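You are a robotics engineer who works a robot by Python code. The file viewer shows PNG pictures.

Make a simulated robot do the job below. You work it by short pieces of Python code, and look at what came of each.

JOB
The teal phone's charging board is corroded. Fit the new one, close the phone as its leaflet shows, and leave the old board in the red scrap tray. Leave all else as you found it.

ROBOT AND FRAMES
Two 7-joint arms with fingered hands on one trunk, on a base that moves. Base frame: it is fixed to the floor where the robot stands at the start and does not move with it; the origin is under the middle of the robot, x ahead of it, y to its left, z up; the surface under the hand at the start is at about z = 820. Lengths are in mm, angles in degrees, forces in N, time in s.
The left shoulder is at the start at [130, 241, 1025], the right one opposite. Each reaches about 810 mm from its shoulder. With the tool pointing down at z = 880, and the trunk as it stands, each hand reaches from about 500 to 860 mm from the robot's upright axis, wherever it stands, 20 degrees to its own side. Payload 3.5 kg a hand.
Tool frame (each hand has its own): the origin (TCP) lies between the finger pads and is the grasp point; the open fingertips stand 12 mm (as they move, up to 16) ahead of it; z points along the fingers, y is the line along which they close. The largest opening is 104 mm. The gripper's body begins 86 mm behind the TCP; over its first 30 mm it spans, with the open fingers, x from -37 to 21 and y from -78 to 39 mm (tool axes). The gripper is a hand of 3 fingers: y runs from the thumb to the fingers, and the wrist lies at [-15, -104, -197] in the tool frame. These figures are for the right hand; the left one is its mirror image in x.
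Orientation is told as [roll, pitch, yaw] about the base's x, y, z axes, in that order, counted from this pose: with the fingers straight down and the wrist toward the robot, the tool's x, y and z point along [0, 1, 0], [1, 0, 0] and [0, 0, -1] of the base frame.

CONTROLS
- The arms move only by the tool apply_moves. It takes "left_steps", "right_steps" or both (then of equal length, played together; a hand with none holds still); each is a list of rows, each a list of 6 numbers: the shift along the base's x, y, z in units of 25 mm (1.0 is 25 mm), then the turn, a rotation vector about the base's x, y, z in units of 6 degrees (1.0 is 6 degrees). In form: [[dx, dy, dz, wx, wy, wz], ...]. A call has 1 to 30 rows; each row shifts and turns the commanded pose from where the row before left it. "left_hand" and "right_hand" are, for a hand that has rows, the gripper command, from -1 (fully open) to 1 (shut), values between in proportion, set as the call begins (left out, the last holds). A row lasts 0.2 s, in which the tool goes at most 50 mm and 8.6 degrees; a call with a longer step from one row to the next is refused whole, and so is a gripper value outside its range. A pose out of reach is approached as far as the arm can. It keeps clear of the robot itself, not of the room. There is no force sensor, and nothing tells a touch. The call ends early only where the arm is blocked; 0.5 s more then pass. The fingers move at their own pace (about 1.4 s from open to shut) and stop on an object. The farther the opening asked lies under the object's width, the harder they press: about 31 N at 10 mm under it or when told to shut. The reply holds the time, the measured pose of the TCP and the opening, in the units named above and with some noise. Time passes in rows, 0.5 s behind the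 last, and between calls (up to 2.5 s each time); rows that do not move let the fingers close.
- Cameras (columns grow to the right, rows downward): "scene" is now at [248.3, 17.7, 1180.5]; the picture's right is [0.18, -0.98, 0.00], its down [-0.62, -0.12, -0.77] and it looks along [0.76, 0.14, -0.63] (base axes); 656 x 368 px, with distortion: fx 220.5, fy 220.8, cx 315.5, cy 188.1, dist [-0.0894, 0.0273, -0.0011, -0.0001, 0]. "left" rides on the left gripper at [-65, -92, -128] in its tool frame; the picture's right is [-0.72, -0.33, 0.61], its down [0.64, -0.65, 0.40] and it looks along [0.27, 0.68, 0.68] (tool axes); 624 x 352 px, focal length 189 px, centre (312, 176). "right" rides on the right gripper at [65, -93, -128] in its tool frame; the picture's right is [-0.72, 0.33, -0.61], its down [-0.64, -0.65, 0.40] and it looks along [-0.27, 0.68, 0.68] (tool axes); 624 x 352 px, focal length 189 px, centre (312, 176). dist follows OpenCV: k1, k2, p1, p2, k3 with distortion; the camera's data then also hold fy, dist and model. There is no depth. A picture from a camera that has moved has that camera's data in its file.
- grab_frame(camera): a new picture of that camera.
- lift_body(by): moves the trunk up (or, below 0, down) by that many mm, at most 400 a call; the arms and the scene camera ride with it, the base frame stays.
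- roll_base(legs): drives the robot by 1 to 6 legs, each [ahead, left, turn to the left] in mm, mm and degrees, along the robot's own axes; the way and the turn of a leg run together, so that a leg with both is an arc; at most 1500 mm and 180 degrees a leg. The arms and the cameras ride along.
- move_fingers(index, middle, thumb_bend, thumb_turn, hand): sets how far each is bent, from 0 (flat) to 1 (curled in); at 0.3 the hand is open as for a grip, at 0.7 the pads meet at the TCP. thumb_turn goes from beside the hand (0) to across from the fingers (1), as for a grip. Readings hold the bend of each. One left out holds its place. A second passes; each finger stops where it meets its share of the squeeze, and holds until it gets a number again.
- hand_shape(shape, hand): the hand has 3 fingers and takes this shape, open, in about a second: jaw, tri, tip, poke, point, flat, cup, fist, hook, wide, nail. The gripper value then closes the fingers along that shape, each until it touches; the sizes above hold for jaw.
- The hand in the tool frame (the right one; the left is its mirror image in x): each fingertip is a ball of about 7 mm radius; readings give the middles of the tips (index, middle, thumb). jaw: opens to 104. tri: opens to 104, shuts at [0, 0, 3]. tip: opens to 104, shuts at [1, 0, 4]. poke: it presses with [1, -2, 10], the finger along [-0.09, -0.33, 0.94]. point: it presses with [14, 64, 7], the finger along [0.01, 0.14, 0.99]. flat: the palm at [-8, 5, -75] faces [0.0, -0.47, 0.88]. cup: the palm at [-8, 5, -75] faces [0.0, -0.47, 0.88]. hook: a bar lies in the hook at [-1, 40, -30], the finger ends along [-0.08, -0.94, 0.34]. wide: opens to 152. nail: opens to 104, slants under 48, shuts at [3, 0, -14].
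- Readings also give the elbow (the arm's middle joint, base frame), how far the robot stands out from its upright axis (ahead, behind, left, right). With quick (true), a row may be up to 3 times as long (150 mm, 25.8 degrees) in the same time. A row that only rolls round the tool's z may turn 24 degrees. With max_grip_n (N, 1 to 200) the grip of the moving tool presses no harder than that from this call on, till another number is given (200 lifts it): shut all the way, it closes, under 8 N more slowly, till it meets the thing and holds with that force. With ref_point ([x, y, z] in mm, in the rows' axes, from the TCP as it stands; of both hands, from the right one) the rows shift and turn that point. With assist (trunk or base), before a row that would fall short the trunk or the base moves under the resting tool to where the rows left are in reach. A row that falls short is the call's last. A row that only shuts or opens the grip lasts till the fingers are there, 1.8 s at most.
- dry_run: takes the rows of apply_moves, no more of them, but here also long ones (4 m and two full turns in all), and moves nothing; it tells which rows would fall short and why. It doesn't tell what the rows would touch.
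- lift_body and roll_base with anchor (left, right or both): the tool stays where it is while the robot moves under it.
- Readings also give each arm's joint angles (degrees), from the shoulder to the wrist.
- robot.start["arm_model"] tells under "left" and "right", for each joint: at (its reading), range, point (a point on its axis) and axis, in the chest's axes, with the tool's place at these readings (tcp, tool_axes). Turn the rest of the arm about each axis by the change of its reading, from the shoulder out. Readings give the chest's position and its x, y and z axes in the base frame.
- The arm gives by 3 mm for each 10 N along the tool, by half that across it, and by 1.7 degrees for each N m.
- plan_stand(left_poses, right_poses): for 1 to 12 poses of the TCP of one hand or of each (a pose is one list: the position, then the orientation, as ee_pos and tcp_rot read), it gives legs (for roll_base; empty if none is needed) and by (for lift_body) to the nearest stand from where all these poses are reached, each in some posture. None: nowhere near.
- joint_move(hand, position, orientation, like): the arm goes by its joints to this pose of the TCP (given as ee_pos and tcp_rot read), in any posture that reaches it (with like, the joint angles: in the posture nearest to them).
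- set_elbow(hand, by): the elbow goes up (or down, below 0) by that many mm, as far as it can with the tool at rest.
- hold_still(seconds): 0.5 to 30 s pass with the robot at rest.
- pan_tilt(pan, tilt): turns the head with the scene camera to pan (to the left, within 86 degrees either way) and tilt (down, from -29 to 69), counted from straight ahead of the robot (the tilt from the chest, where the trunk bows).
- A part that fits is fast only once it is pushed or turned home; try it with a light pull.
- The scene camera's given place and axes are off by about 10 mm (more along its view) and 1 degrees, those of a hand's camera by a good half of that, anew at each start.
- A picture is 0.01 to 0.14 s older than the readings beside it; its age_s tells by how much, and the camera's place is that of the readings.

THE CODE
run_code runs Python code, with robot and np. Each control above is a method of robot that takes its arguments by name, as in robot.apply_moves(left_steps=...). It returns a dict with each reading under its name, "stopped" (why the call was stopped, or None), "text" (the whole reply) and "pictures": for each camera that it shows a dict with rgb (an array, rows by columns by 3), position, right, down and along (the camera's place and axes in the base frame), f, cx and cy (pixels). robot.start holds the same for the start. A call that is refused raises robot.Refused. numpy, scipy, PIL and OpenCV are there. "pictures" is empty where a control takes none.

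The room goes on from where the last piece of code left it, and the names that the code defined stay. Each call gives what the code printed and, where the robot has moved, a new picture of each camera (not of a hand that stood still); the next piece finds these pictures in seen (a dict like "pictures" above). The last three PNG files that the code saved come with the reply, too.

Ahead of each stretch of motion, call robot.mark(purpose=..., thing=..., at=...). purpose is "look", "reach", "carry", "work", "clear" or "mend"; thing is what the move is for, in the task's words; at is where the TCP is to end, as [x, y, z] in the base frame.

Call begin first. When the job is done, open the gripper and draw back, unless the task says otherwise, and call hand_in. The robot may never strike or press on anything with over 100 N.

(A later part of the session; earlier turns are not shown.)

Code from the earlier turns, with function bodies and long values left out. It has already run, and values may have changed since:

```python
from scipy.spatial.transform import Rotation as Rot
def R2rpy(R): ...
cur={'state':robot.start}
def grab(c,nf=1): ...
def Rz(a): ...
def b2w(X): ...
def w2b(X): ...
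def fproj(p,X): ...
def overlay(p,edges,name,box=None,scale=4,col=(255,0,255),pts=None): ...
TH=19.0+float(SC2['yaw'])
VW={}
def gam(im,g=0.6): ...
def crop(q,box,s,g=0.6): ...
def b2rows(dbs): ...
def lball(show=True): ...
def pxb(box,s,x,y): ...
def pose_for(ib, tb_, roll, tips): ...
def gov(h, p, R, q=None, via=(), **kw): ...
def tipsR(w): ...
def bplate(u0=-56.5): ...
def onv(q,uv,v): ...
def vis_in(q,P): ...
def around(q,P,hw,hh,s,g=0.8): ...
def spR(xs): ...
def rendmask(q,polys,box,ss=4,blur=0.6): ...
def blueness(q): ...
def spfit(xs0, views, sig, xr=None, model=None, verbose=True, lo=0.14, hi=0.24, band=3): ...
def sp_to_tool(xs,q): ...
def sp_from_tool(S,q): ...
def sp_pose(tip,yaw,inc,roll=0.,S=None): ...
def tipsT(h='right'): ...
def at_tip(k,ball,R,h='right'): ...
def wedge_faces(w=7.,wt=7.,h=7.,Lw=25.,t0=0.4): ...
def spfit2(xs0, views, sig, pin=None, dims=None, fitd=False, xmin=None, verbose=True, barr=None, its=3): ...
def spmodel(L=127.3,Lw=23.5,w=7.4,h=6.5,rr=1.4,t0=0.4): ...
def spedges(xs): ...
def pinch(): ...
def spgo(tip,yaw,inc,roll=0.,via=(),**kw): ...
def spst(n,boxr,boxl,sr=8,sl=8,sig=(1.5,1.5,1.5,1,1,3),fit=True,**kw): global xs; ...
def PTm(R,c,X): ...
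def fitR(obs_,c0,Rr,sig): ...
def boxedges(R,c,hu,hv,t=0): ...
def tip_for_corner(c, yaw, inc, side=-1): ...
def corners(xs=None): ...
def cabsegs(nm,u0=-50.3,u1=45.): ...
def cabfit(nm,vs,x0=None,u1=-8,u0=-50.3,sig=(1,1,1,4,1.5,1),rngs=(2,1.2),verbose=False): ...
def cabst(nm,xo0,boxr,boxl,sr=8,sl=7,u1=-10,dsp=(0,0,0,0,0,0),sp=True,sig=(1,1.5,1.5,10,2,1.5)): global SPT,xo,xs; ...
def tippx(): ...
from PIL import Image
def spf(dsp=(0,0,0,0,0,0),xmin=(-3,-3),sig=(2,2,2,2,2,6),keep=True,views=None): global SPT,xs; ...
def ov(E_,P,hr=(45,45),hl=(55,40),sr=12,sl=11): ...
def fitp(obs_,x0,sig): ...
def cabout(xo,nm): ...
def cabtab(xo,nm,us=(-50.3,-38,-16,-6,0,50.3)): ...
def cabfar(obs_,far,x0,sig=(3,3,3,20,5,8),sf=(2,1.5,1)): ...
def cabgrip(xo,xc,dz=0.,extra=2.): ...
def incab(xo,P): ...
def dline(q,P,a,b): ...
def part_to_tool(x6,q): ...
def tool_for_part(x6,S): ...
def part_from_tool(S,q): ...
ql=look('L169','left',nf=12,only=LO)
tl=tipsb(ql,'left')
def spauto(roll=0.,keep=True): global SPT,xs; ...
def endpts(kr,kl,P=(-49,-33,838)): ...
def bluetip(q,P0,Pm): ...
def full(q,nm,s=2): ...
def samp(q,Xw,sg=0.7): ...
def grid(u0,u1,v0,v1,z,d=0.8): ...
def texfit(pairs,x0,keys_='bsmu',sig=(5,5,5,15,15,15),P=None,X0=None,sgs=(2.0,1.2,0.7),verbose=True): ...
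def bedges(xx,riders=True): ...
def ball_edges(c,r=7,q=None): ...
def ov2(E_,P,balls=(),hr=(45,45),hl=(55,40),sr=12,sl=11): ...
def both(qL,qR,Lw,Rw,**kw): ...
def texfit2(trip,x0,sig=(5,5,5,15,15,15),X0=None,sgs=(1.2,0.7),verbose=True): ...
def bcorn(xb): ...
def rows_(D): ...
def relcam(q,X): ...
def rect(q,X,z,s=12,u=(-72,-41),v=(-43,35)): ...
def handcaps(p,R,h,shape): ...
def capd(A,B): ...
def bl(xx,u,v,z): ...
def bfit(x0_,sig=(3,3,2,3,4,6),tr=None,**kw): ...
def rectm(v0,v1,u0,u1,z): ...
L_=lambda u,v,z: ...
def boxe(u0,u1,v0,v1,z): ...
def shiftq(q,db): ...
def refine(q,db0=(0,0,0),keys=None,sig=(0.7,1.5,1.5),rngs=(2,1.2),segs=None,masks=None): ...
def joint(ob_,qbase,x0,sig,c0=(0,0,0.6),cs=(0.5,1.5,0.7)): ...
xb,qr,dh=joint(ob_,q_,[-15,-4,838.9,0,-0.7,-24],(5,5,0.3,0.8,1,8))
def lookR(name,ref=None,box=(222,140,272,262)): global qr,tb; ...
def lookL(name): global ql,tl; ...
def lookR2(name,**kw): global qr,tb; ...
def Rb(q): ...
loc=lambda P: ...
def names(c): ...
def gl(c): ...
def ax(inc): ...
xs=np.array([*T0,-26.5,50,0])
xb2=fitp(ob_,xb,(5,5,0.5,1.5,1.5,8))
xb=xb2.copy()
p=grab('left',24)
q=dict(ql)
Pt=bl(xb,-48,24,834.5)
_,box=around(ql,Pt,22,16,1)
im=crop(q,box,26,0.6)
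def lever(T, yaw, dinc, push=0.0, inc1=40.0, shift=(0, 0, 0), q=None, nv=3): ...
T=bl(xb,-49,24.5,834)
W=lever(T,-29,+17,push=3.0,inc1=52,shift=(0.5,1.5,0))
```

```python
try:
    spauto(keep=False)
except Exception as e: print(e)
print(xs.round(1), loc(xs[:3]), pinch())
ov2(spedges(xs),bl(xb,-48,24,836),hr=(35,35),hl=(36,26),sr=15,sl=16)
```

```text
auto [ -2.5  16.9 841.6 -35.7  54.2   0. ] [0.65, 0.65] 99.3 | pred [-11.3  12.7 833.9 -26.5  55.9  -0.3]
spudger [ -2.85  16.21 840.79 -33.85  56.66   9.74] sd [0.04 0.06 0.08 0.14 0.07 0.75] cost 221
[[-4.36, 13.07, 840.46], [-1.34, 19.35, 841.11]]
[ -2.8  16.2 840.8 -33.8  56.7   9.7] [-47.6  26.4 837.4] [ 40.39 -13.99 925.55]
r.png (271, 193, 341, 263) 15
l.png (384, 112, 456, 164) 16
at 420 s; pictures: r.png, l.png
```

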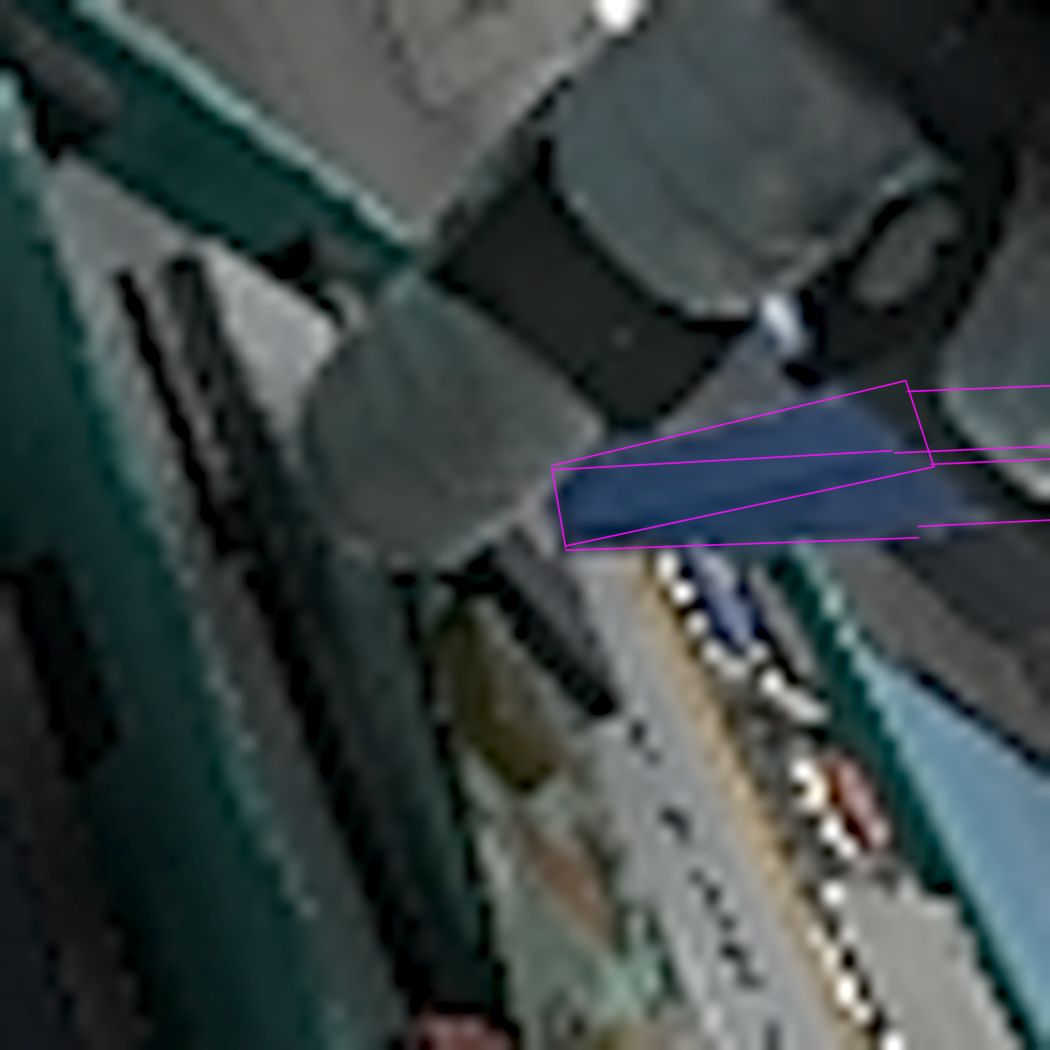

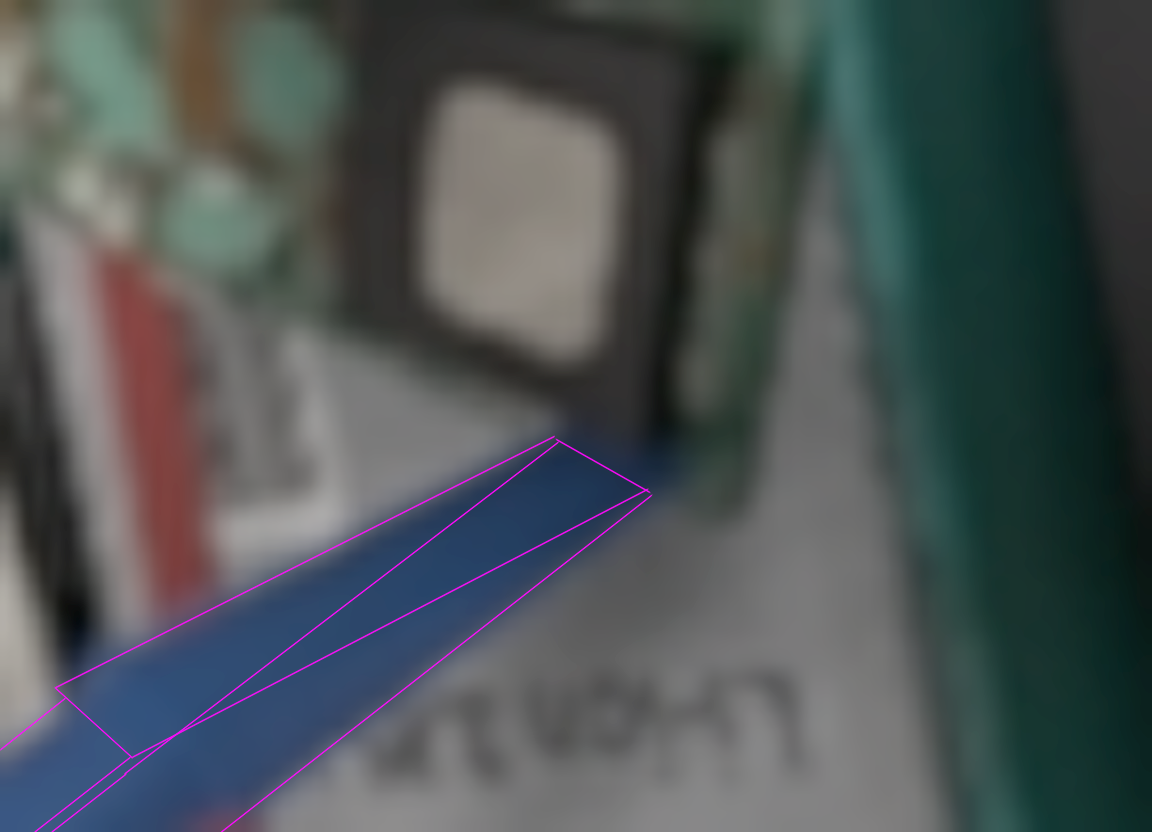

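```python
a_=np.array([0.457,-0.306,0.835]);T=np.array([-4.8,17.5,837.2])
p0=w2b(ql['tcp']);Rr=Rz(10.)
vloc=np.array([np.sin(np.radians(26)),np.cos(np.radians(26)),0])
p1=p0+a_*11
p2=T+Rr@(p0+a_*12.5-T)+vloc*3+np.array([0,0,1.0])
r=gov('left',b2w(p2),Rr@ql['Rt'],q=ql,via=[(b2w(p1),ql['Rt'])],vmax=8,wmax=4,mark=('reach','speaker on the old board'))
lookR2('c220'); lookL('L220')
spauto()
print(loc(xs[:3]))
ov2(spedges(xs)+bedges(xb),bl(xb,-48,24,836),hr=(35,35),hl=(45,32),sr=15,sl=13)
```

```text
t 422.3 [ 47.64  -3.71 927.4 ] [56.1, -5.6, -101.6] w 0.0 [[-4.9, 5.0, 3.7], [11.3, 6.8, 3.4], [3.1, -10.5, 3.0]] [0.7, 0.69, 0.67, 1.0]
   lines 79 patches ['scrNL'] ph [0.05 0.35 0.  ] sd [0.12 0.27 0.21]
R tcp [-31.7    8.68 845.68] [-20.22 -34.66  60.48] read [-30.6    7.93 842.9 ] tip [4.5, -0.1, 1.6] [0.71, 0.93, 0.0, 0.07] ball [-34.1  11.9 843.1]
   lines 104 patches ['blue', 'red', 'dark', 'byel'] ph [0.32 0.14 0.07] sd [0.4  0.19 0.36]
look L220 tcp(b) [ 46.87  -4.9  928.06] rpy [  56.18   -5.54 -120.98] | cam [ 48.1   -2.17 926.61] | read [ 47.64  -3.71 927.4 ] d [-0.21 -2.92  1.39 -0.   -0.03 -0.03]
Traceback (most recent call last):
  File "code418", line 8, in <module>
    spauto()
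    ~~~~~~^^
  File "code313", line 16, in spauto
    t0,e=tri2([(q,bluetip(q,P0,Pm)) for q in (qr,ql)]);d=P0-t0
                  ~~~~~~~^^^^^^^^^
  File "code339", line 10, in bluetip
    Pp=np.c_[best[1],best[2]].astype(float);e=um-u0;e/=np.linalg.norm(e);s_=(Pp-u0)@e;k=s_>s_.max()-14
             ~~~~^^^
TypeError: 'NoneType' object is not subscriptable
at 422 s; pictures: scene, right, left
```

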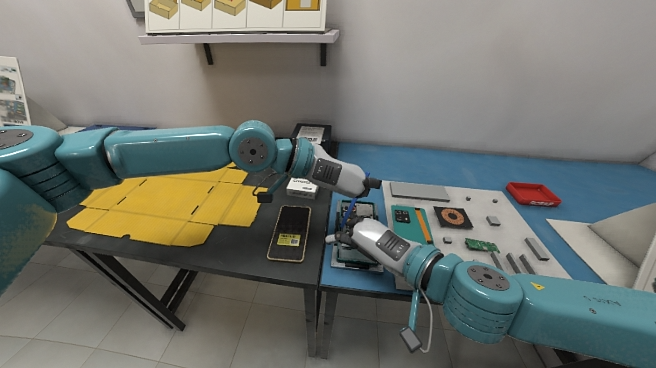

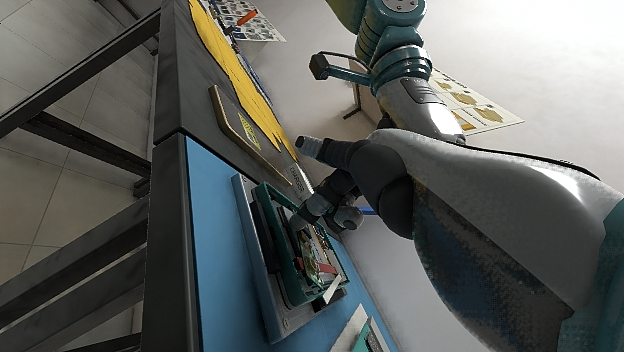

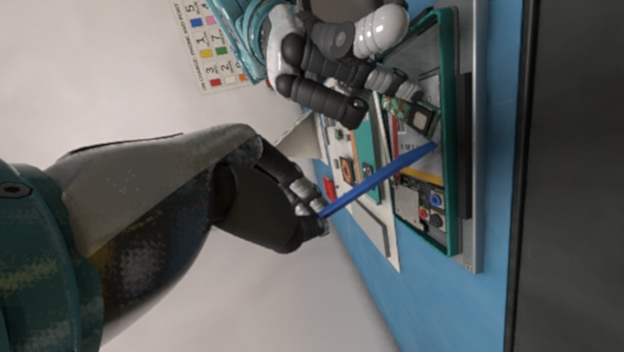

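```python
ov2(bedges(xb),bl(xb,-48,24,836),hr=(40,40),hl=(45,32),sr=13,sl=13)
print(pinch())
```

```text
r.png (264, 185, 344, 265) 13
l.png (377, 97, 467, 161) 13
[ 51.46  -4.85 927.04]
at 422 s; pictures: r.png, l.png
```

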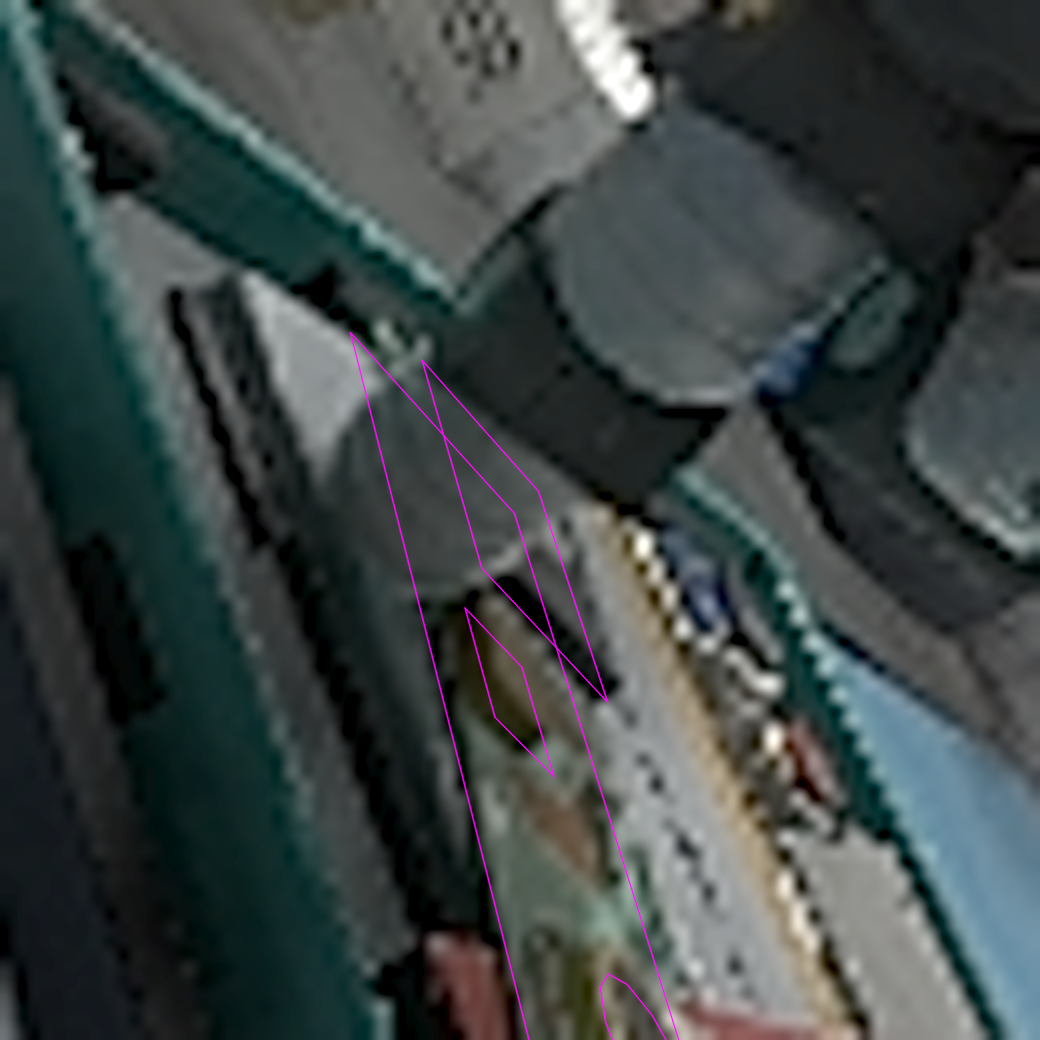

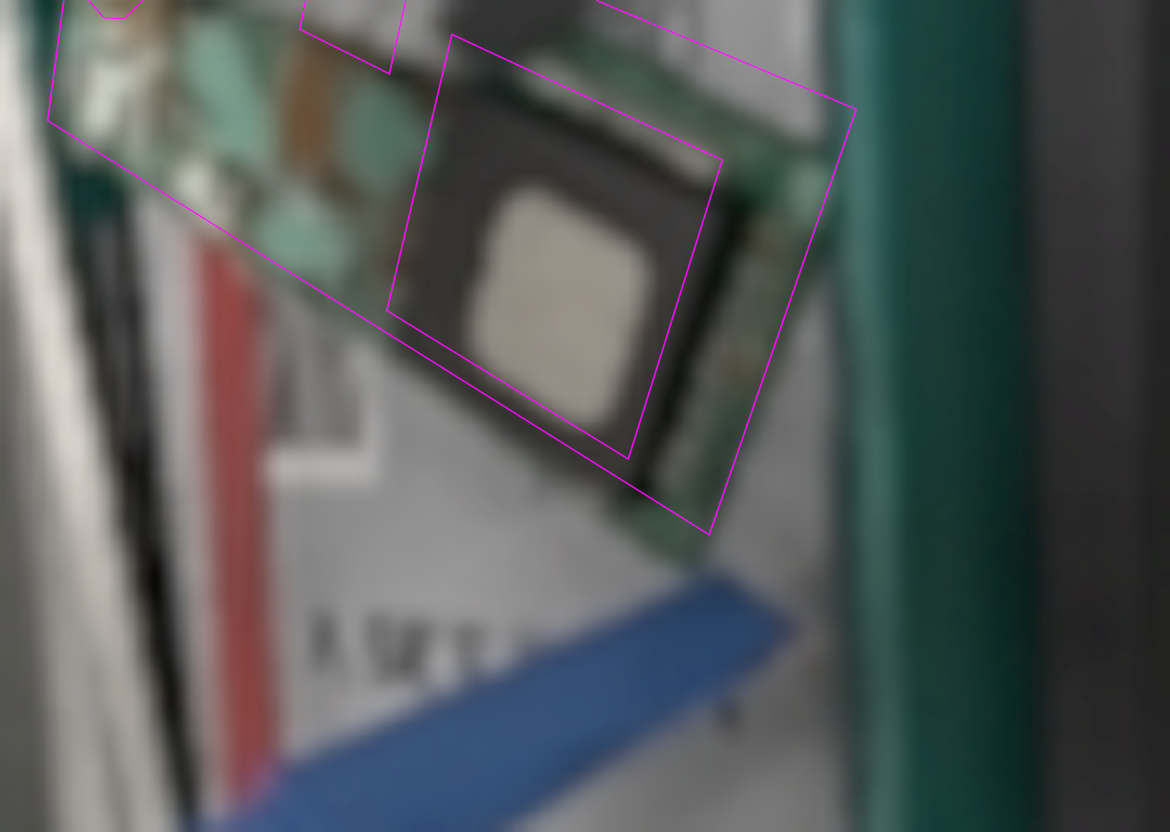

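```python
bx=(377,97,467,161)
ob_=[(ql,pxb(bx,13,850,165),L_(-68,31,833.5)),(ql,pxb(bx,13,695,572),L_(-44.5,31,833.5)),(ql,pxb(bx,13,55,140),L_(-44.5,-39.3,833.5))]
xb2=fitp(ob_,xb,(5,5,0.3,1,1,8))
P0=pinch()
uv=pxb(bx,13,755,598)
# ray through the tip
def rayb(q,uv):
    d=q['along']+q['right']*(uv[0]-q['cx'])/q['f']+q['down']*(uv[1]-q['cy'])/q['f'];d/=np.linalg.norm(d);o=w2b(q['position']);return o,Rz(-TH)@d
o,d=rayb(ql,uv)
for z in (836.8,838,840,842):
    P=o+d*(z-o[2])/d[2];print(z,P.round(1),np.linalg.norm(P-P0).round(1))
P=o+d*(837.5-o[2])/d[2];dd=P0-P
x1=np.array([*P,np.degrees(np.arctan2(dd[1],dd[0])),np.degrees(np.arcsin((dd[2]-3.5)/np.linalg.norm(dd))),0])
xs=spfit2(x1,[ql],(1.5,1.5,1.5,1.5,2,6),pin=(104,P0,np.array([3,3,1.5])),xmin=[-3]);print(corners().tolist())
xb=xb2
ov2(spedges(xs)+bedges(xb),bl(xb,-48,24,836),hr=(40,40),hl=(50,38),sr=13,sl=12)
```

```text
fit [-22.71  -7.55 837.35  -0.99  -2.06 -26.66] res [-0.1 -0.2  0.2  0.3 -0.2 -0.1]
836.8 [  5.4  21.8 836.8] 104.7
838 [  5.1  23.3 838. ] 104.3
840 [  4.5  25.7 840. ] 103.5
842 [  3.9  28.1 842. ] 102.8
spudger [  5.85  22.66 837.48 -32.45  56.33  12.49] sd [0.2  0.81 0.68 0.87 0.72 1.24] cost 120
[[4.55, 19.44, 837.06], [7.15, 25.88, 837.9]]
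r.png (266, 186, 346, 266) 13
l.png (371, 94, 471, 170) 12
at 422 s; pictures: r.png, l.png
```

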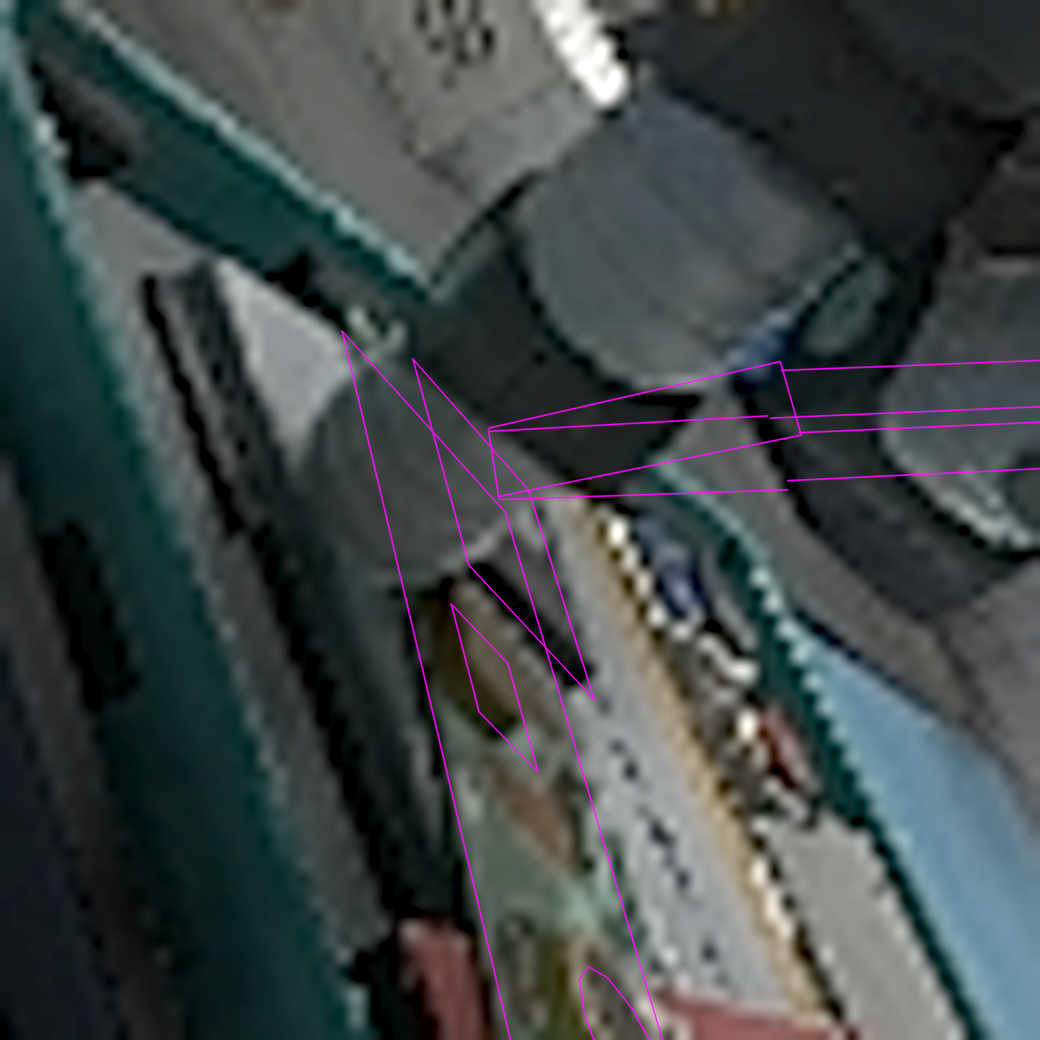

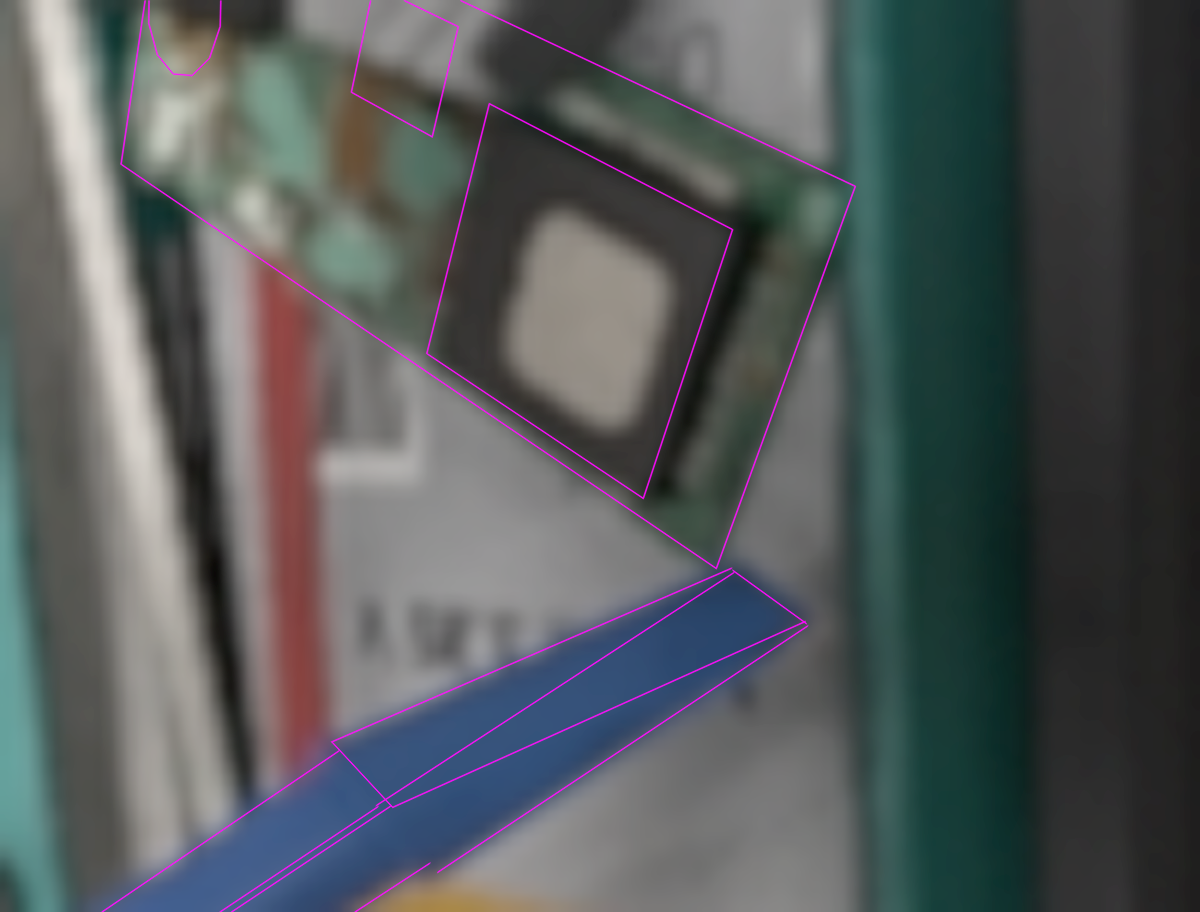

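```python
def cand(z):
    P=o+d*(z-o[2])/d[2];dd=P0-P
    return np.array([*P,np.degrees(np.arctan2(dd[1],dd[0])),np.degrees(np.arcsin((dd[2]-3.5)/np.linalg.norm(dd))),12])
box=(290,185,400,240)
ims=[gam(overlay(qr,spedges(cand(z)),None,box,10),0.7) for z in (838,843)]
Image.fromarray(np.vstack(ims)).save('r.png');print(cand(838).round(1),cand(843).round(1))
```

```text
[  5.1  23.3 838.  -31.2  55.1  12. ] [  3.6  29.3 843.  -35.5  51.8  12. ]
at 422 s; pictures: r.png
```

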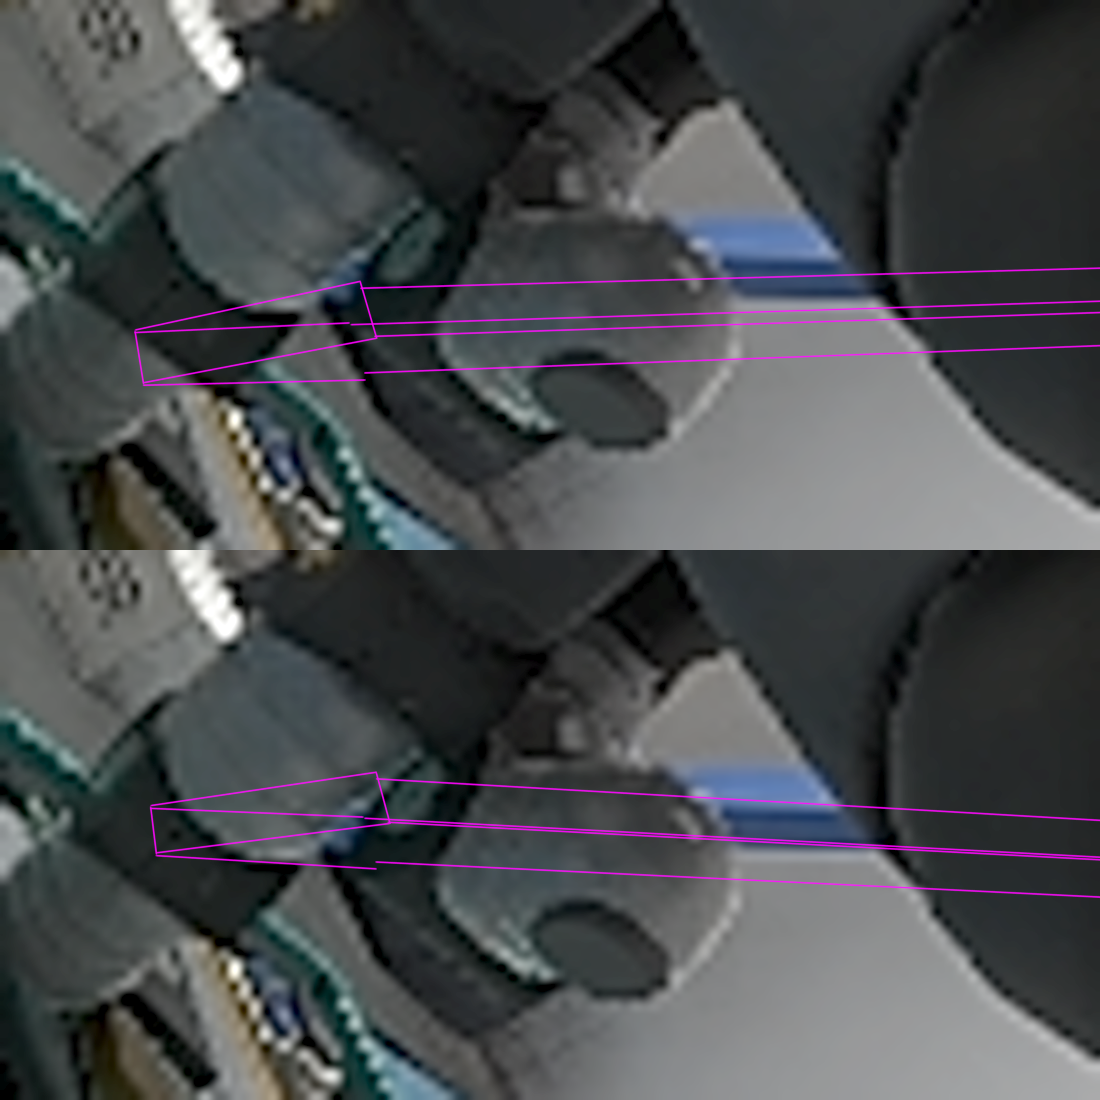

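```python
xs=cand(840.);SPT=sp_to_tool(xs,ql);print(xs.round(1))
tgt=bl(xb,-44.0,27.3,837.6);print(tgt)
r=spgo(tgt,-27,55,10,vmax=8,wmax=4,mark=('reach','speaker on the old board'))
lookR2('c221'); lookL('L221')
try: spauto(roll=8)
except Exception as e: print(e); xs=sp_from_tool(SPT,ql)
print(loc(xs[:3]))
ov2(spedges(xs)+bedges(xb),bl(xb,-48,24,836),hr=(40,40),hl=(45,32),sr=13,sl=13)
```

```text
[  4.5  25.7 840.  -33.   53.8  12. ]
[  3.01  14.8  841.37]
t 423.2 [ 47.9   -7.83 929.5 ] [57.2, -6.3, -97.6] w 1.0 [[-5.1, 4.3, 3.7], [5.9, 7.0, 4.1], [3.2, -10.1, 1.7]] [0.71, 0.69, 0.67, 1.0]
   lines 78 patches ['scrNL', 'tph_nr'] ph [0.05 0.35 0.  ] sd [0.12 0.26 0.22]
R tcp [-31.44   8.18 846.55] [-20.22 -34.77  60.41] read [-30.08   6.69 845.  ] tip [5.8, -2.0, 3.3] [0.71, 0.93, 0.0, 0.07] ball [-34.6  11.4 841.2]
   lines 98 patches ['blue', 'red', 'dark'] ph [ 0.19 -0.06  0.12] sd [0.46 0.19 0.38]
look L221 tcp(b) [ 47.26 -10.08 930.7 ] rpy [  57.26   -6.38 -116.89] | cam [ 48.88  -7.88 929.05] | read [ 47.9   -7.83 929.5 ] d [-0.66 -2.44  1.5  -0.02 -0.05 -0.08]
'NoneType' object is not subscriptable
[-43.7  28.1 837.9]
r.png (265, 186, 345, 266) 13
l.png (390, 101, 480, 165) 13
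at 423 s; pictures: scene, left, r.png, l.png
```

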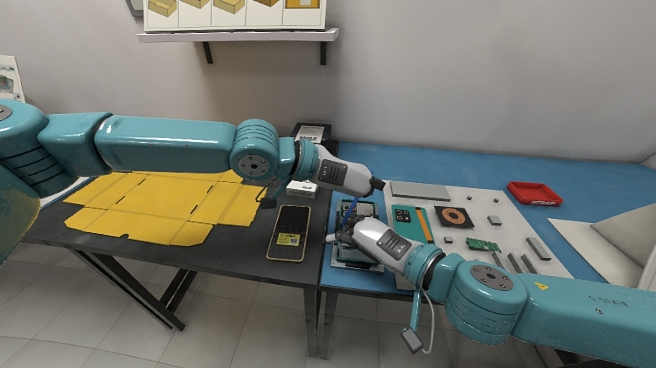

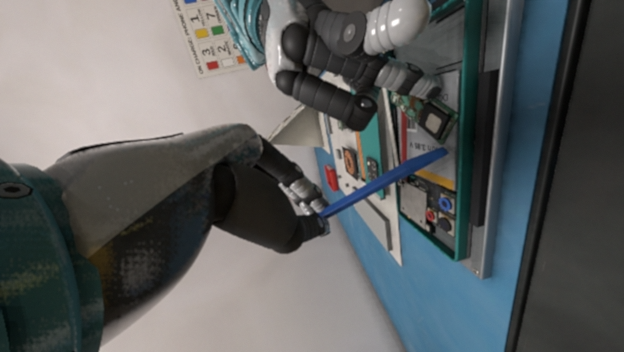

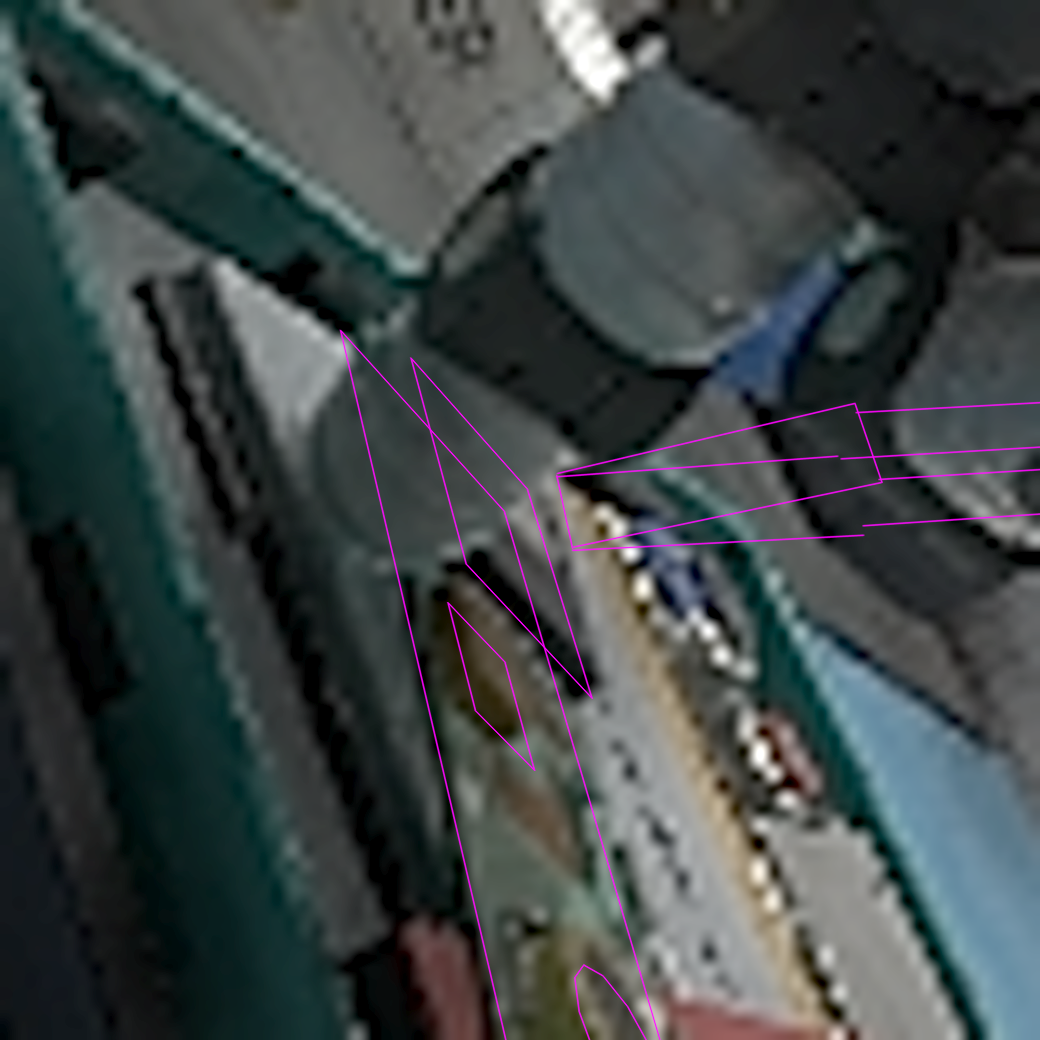

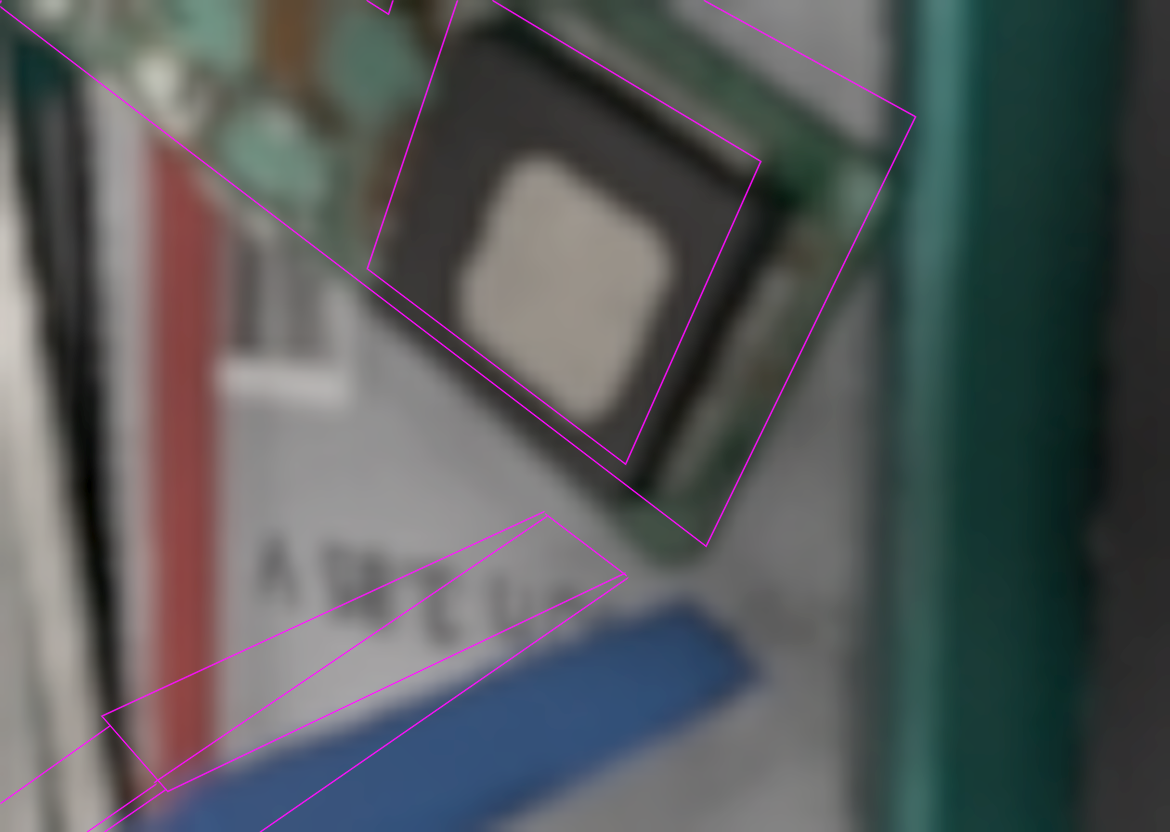

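```python
bx=(390,101,480,165)
o,d=rayb(ql,pxb(bx,13,728,635));P0=pinch();print(P0,tl.round(1))
for z in (836.8,838,840,842,845):
    P=o+d*(z-o[2])/d[2];print(z,P.round(1),np.linalg.norm(P-P0).round(1))
ims=[crop(VW[k],(270,160,370,250),5,0.6) for k in ('L208','L217','L220','L221')]
Image.fromarray(np.vstack([np.hstack(ims[:2]),np.hstack(ims[2:])])).save('l.png')
box=(290,175,400,230)
ims=[gam(overlay(qr,spedges(cand(z)),None,box,10),0.7) for z in (838,845)]
Image.fromarray(np.vstack(ims)).save('r.png');print(cand(838).round(1),cand(845).round(1))
p=grab('scene',8);Image.fromarray(crop(p,(325,160,400,250),11,0.8)).save('s.png')
print(cur['state']['left_fingertips'],cur['state']['left_bend'],cur['state']['left_width'])
```

```text
[ 50.92  -9.33 929.15] [[ 45.3 -14.7 924.9]
 [ 50.2 -19.  934.2]
 [ 54.7  -2.4 931.3]]
836.8 [  9.   19.3 836.8] 105.4
838 [  8.5  20.6 838. ] 104.9
840 [  7.6  22.9 840. ] 104.2
842 [  6.7  25.2 842. ] 103.6
845 [  5.4  28.6 845. ] 102.9
[  8.5  20.6 838.  -35.2  56.7  12. ] [  5.4  28.6 845.  -39.8  51.6  12. ]
[[-5.1, 4.3, 3.7], [5.9, 7.0, 4.1], [3.2, -10.1, 1.7]] [0.71, 0.69, 0.67, 1.0] 1.0
at 423 s; pictures: l.png, r.png, s.png
```

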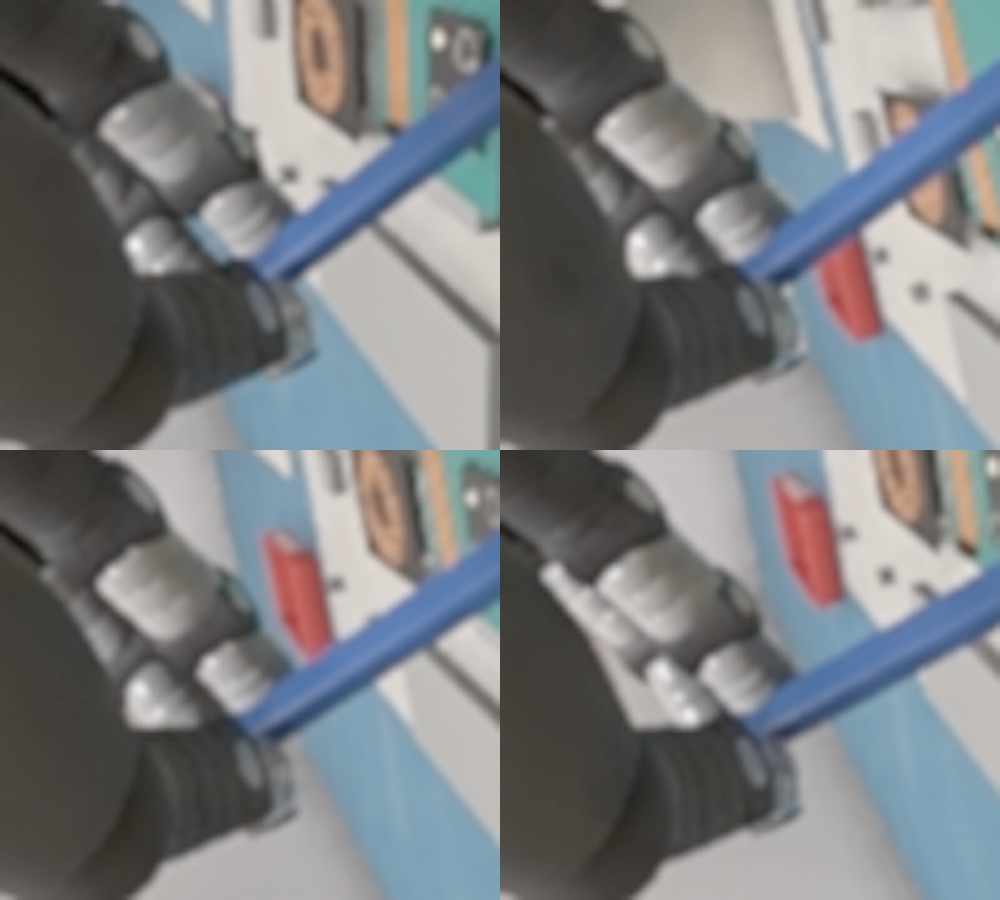

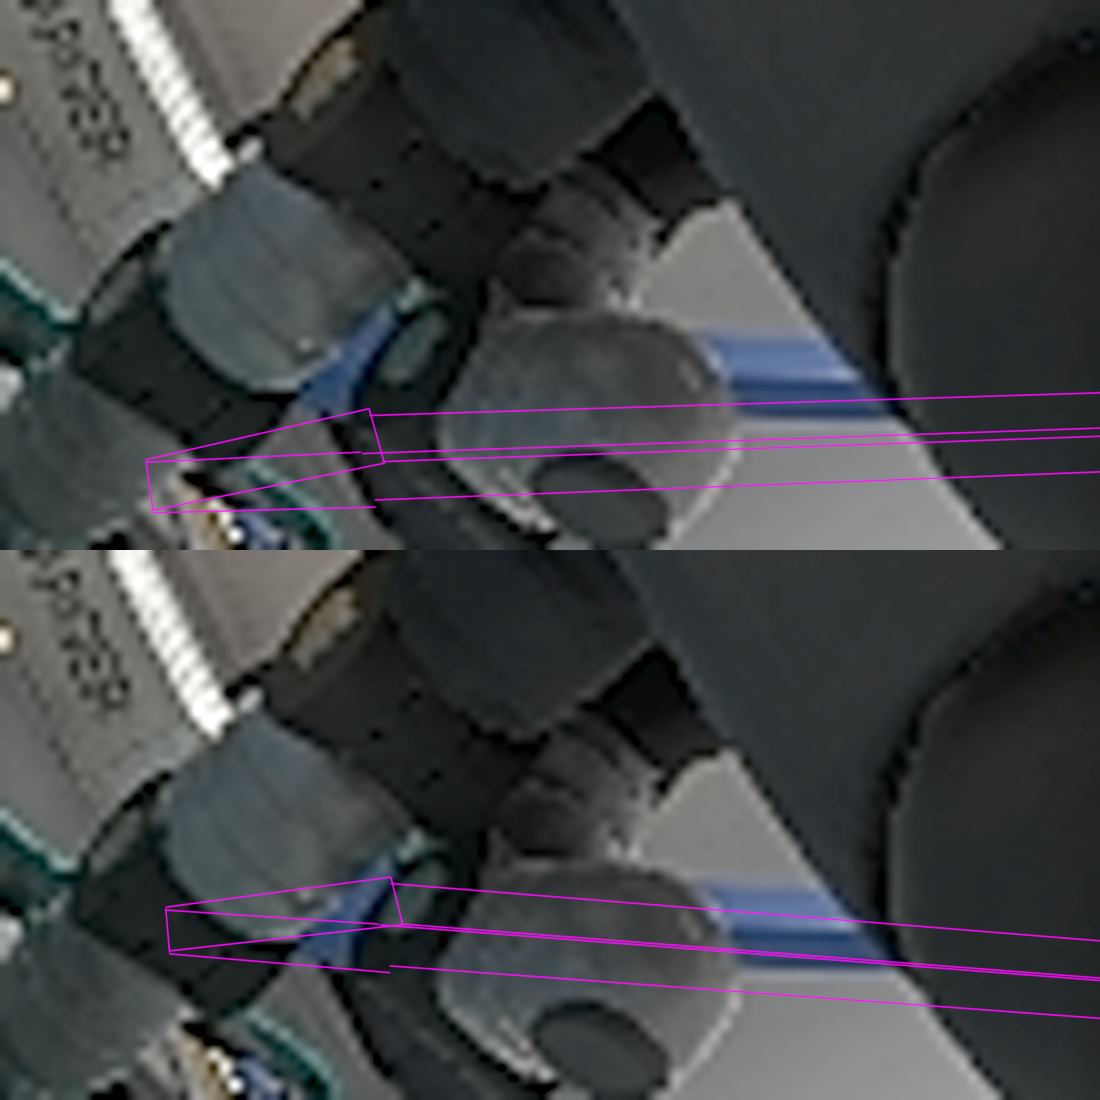

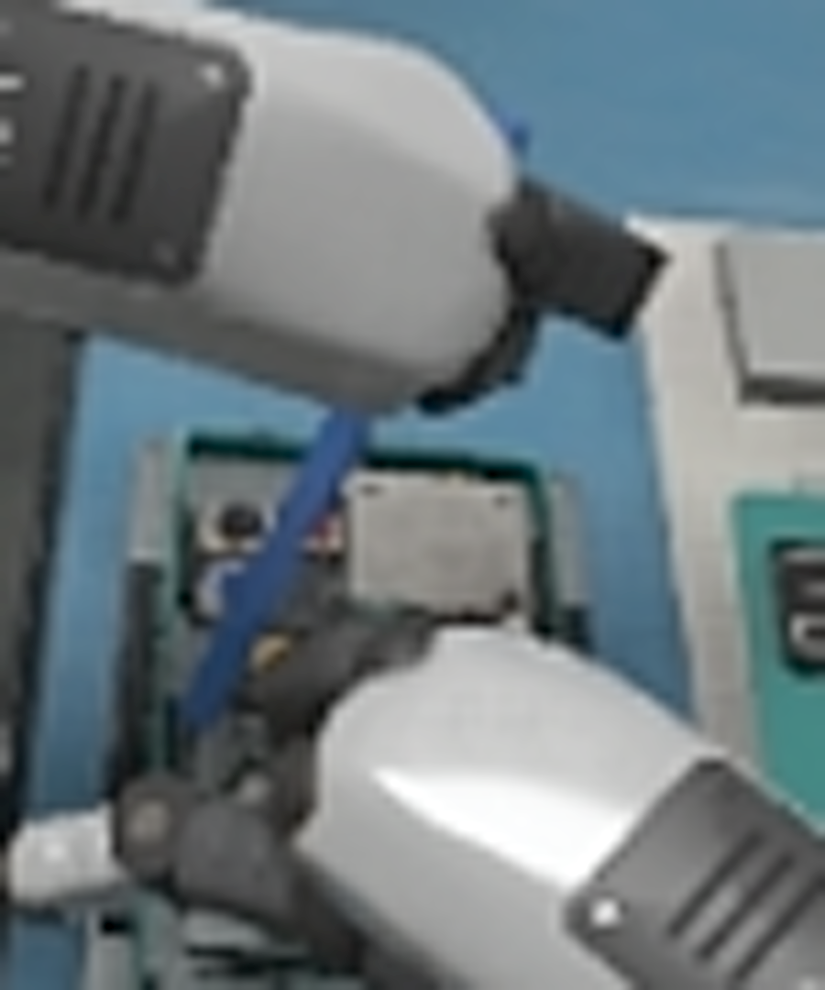

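```python
def jac(q,P):
    P=np.array(P,float);f0=fproj(q,b2w(np.array([P])))[0]
    return np.array([fproj(q,b2w(np.array([P+e])))[0]-f0 for e in np.eye(3)]).T
tgt=bl(xb,-44.0,27.3,837.6)
J=np.vstack([jac(qr,tgt+[1,6,1]),jac(ql,tgt+[1,6,1])]);print(J.round(2))
dpx=np.array([2.5,13.4,-12.9,-4.2]);Wt=np.diag([0.3,1,1,1])
dl=np.linalg.lstsq(Wt@J,Wt@dpx,rcond=None)[0];print(dl.round(1),(J@dl-dpx).round(1))
T=tgt-dl;print('tip now',T.round(1))
```

```text
[[ 0.32 -0.38  0.84]
 [ 0.22 -0.85 -0.48]
 [-0.01  1.19 -1.4 ]
 [ 1.48  0.21  0.36]]
[ -0.1 -14.2  -2.9] [ 0.5  0.   0.  -0. ]
tip now [  3.1  29.  844.2]
at 423 s; pictures: none, as the robot has not moved
```

```python
p0=w2b(ql['tcp']);Rr=Rz(11.)
p2=T+dl+Rr@(p0-T)+np.array([0.5,0.5,0.3])
r=gov('left',b2w(p2),Rr@ql['Rt'],q=ql,vmax=7,wmax=4,mark=('reach','speaker on the old board'))
lookR2('c222'); lookL('L222')
xs=np.array([*tgt,-28,52,10]);SPT=sp_to_tool(xs,ql)
try: spauto(roll=8)
except Exception as e: print(e); xs=sp_from_tool(SPT,ql)
print(loc(xs[:3]))
ov2(spedges(xs)+bedges(xb),bl(xb,-48,24,836),hr=(40,40),hl=(45,32),sr=13,sl=13)
```

```text
t 424.6 [ 54.96 -14.   926.5 ] [57.3, -6.9, -86.3] w 0.1 [[-4.9, 5.9, 4.2], [13.6, 5.9, 3.7], [0.6, -11.1, 1.8]] [0.7, 0.7, 0.67, 1.0]
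   lines 79 patches ['scrNL', 'tph_nr'] ph [0.05 0.35 0.  ] sd [0.13 0.14 0.22]
R tcp [-31.87   8.4  845.56] [-20.19 -34.77  60.49] read [-31.87   7.32 843.2 ] tip [1.9, -0.1, 3.4] [0.71, 0.93, 0.0, 0.09] ball [-31.4  10.5 842.3]
   lines 71 patches ['blue', 'red', 'dark', 'pcb', 'bLi'] ph [ 0.22 -0.46  0.12] sd [0.46 0.13 0.33]
look L222 tcp(b) [ 53.12 -15.24 928.48] rpy [  57.39   -6.95 -105.63] | cam [ 55.95 -14.21 927.54] | read [ 54.96 -14.   926.5 ] d [-2.24 -1.73  0.83 -0.02 -0.03 -0.07]
auto [  3.8 -13.8 839.5   0.1  55.2   8. ] [0.16, 0.16] 102.3 | pred [  3.   14.8 841.4 -28.   52.   10. ]
spudger [  3.54 -13.97 839.34   1.3   57.16  -4.17] sd [0.05 0.04 0.07 0.14 0.08 0.74] cost 331
[[3.41, -17.47, 839.48], [3.68, -10.48, 839.21]]
[-30.7   1.9 834.6]
r.png (266, 186, 346, 266) 13
l.png (406, 106, 496, 170) 13
at 425 s; pictures: scene, left, r.png, l.png
```

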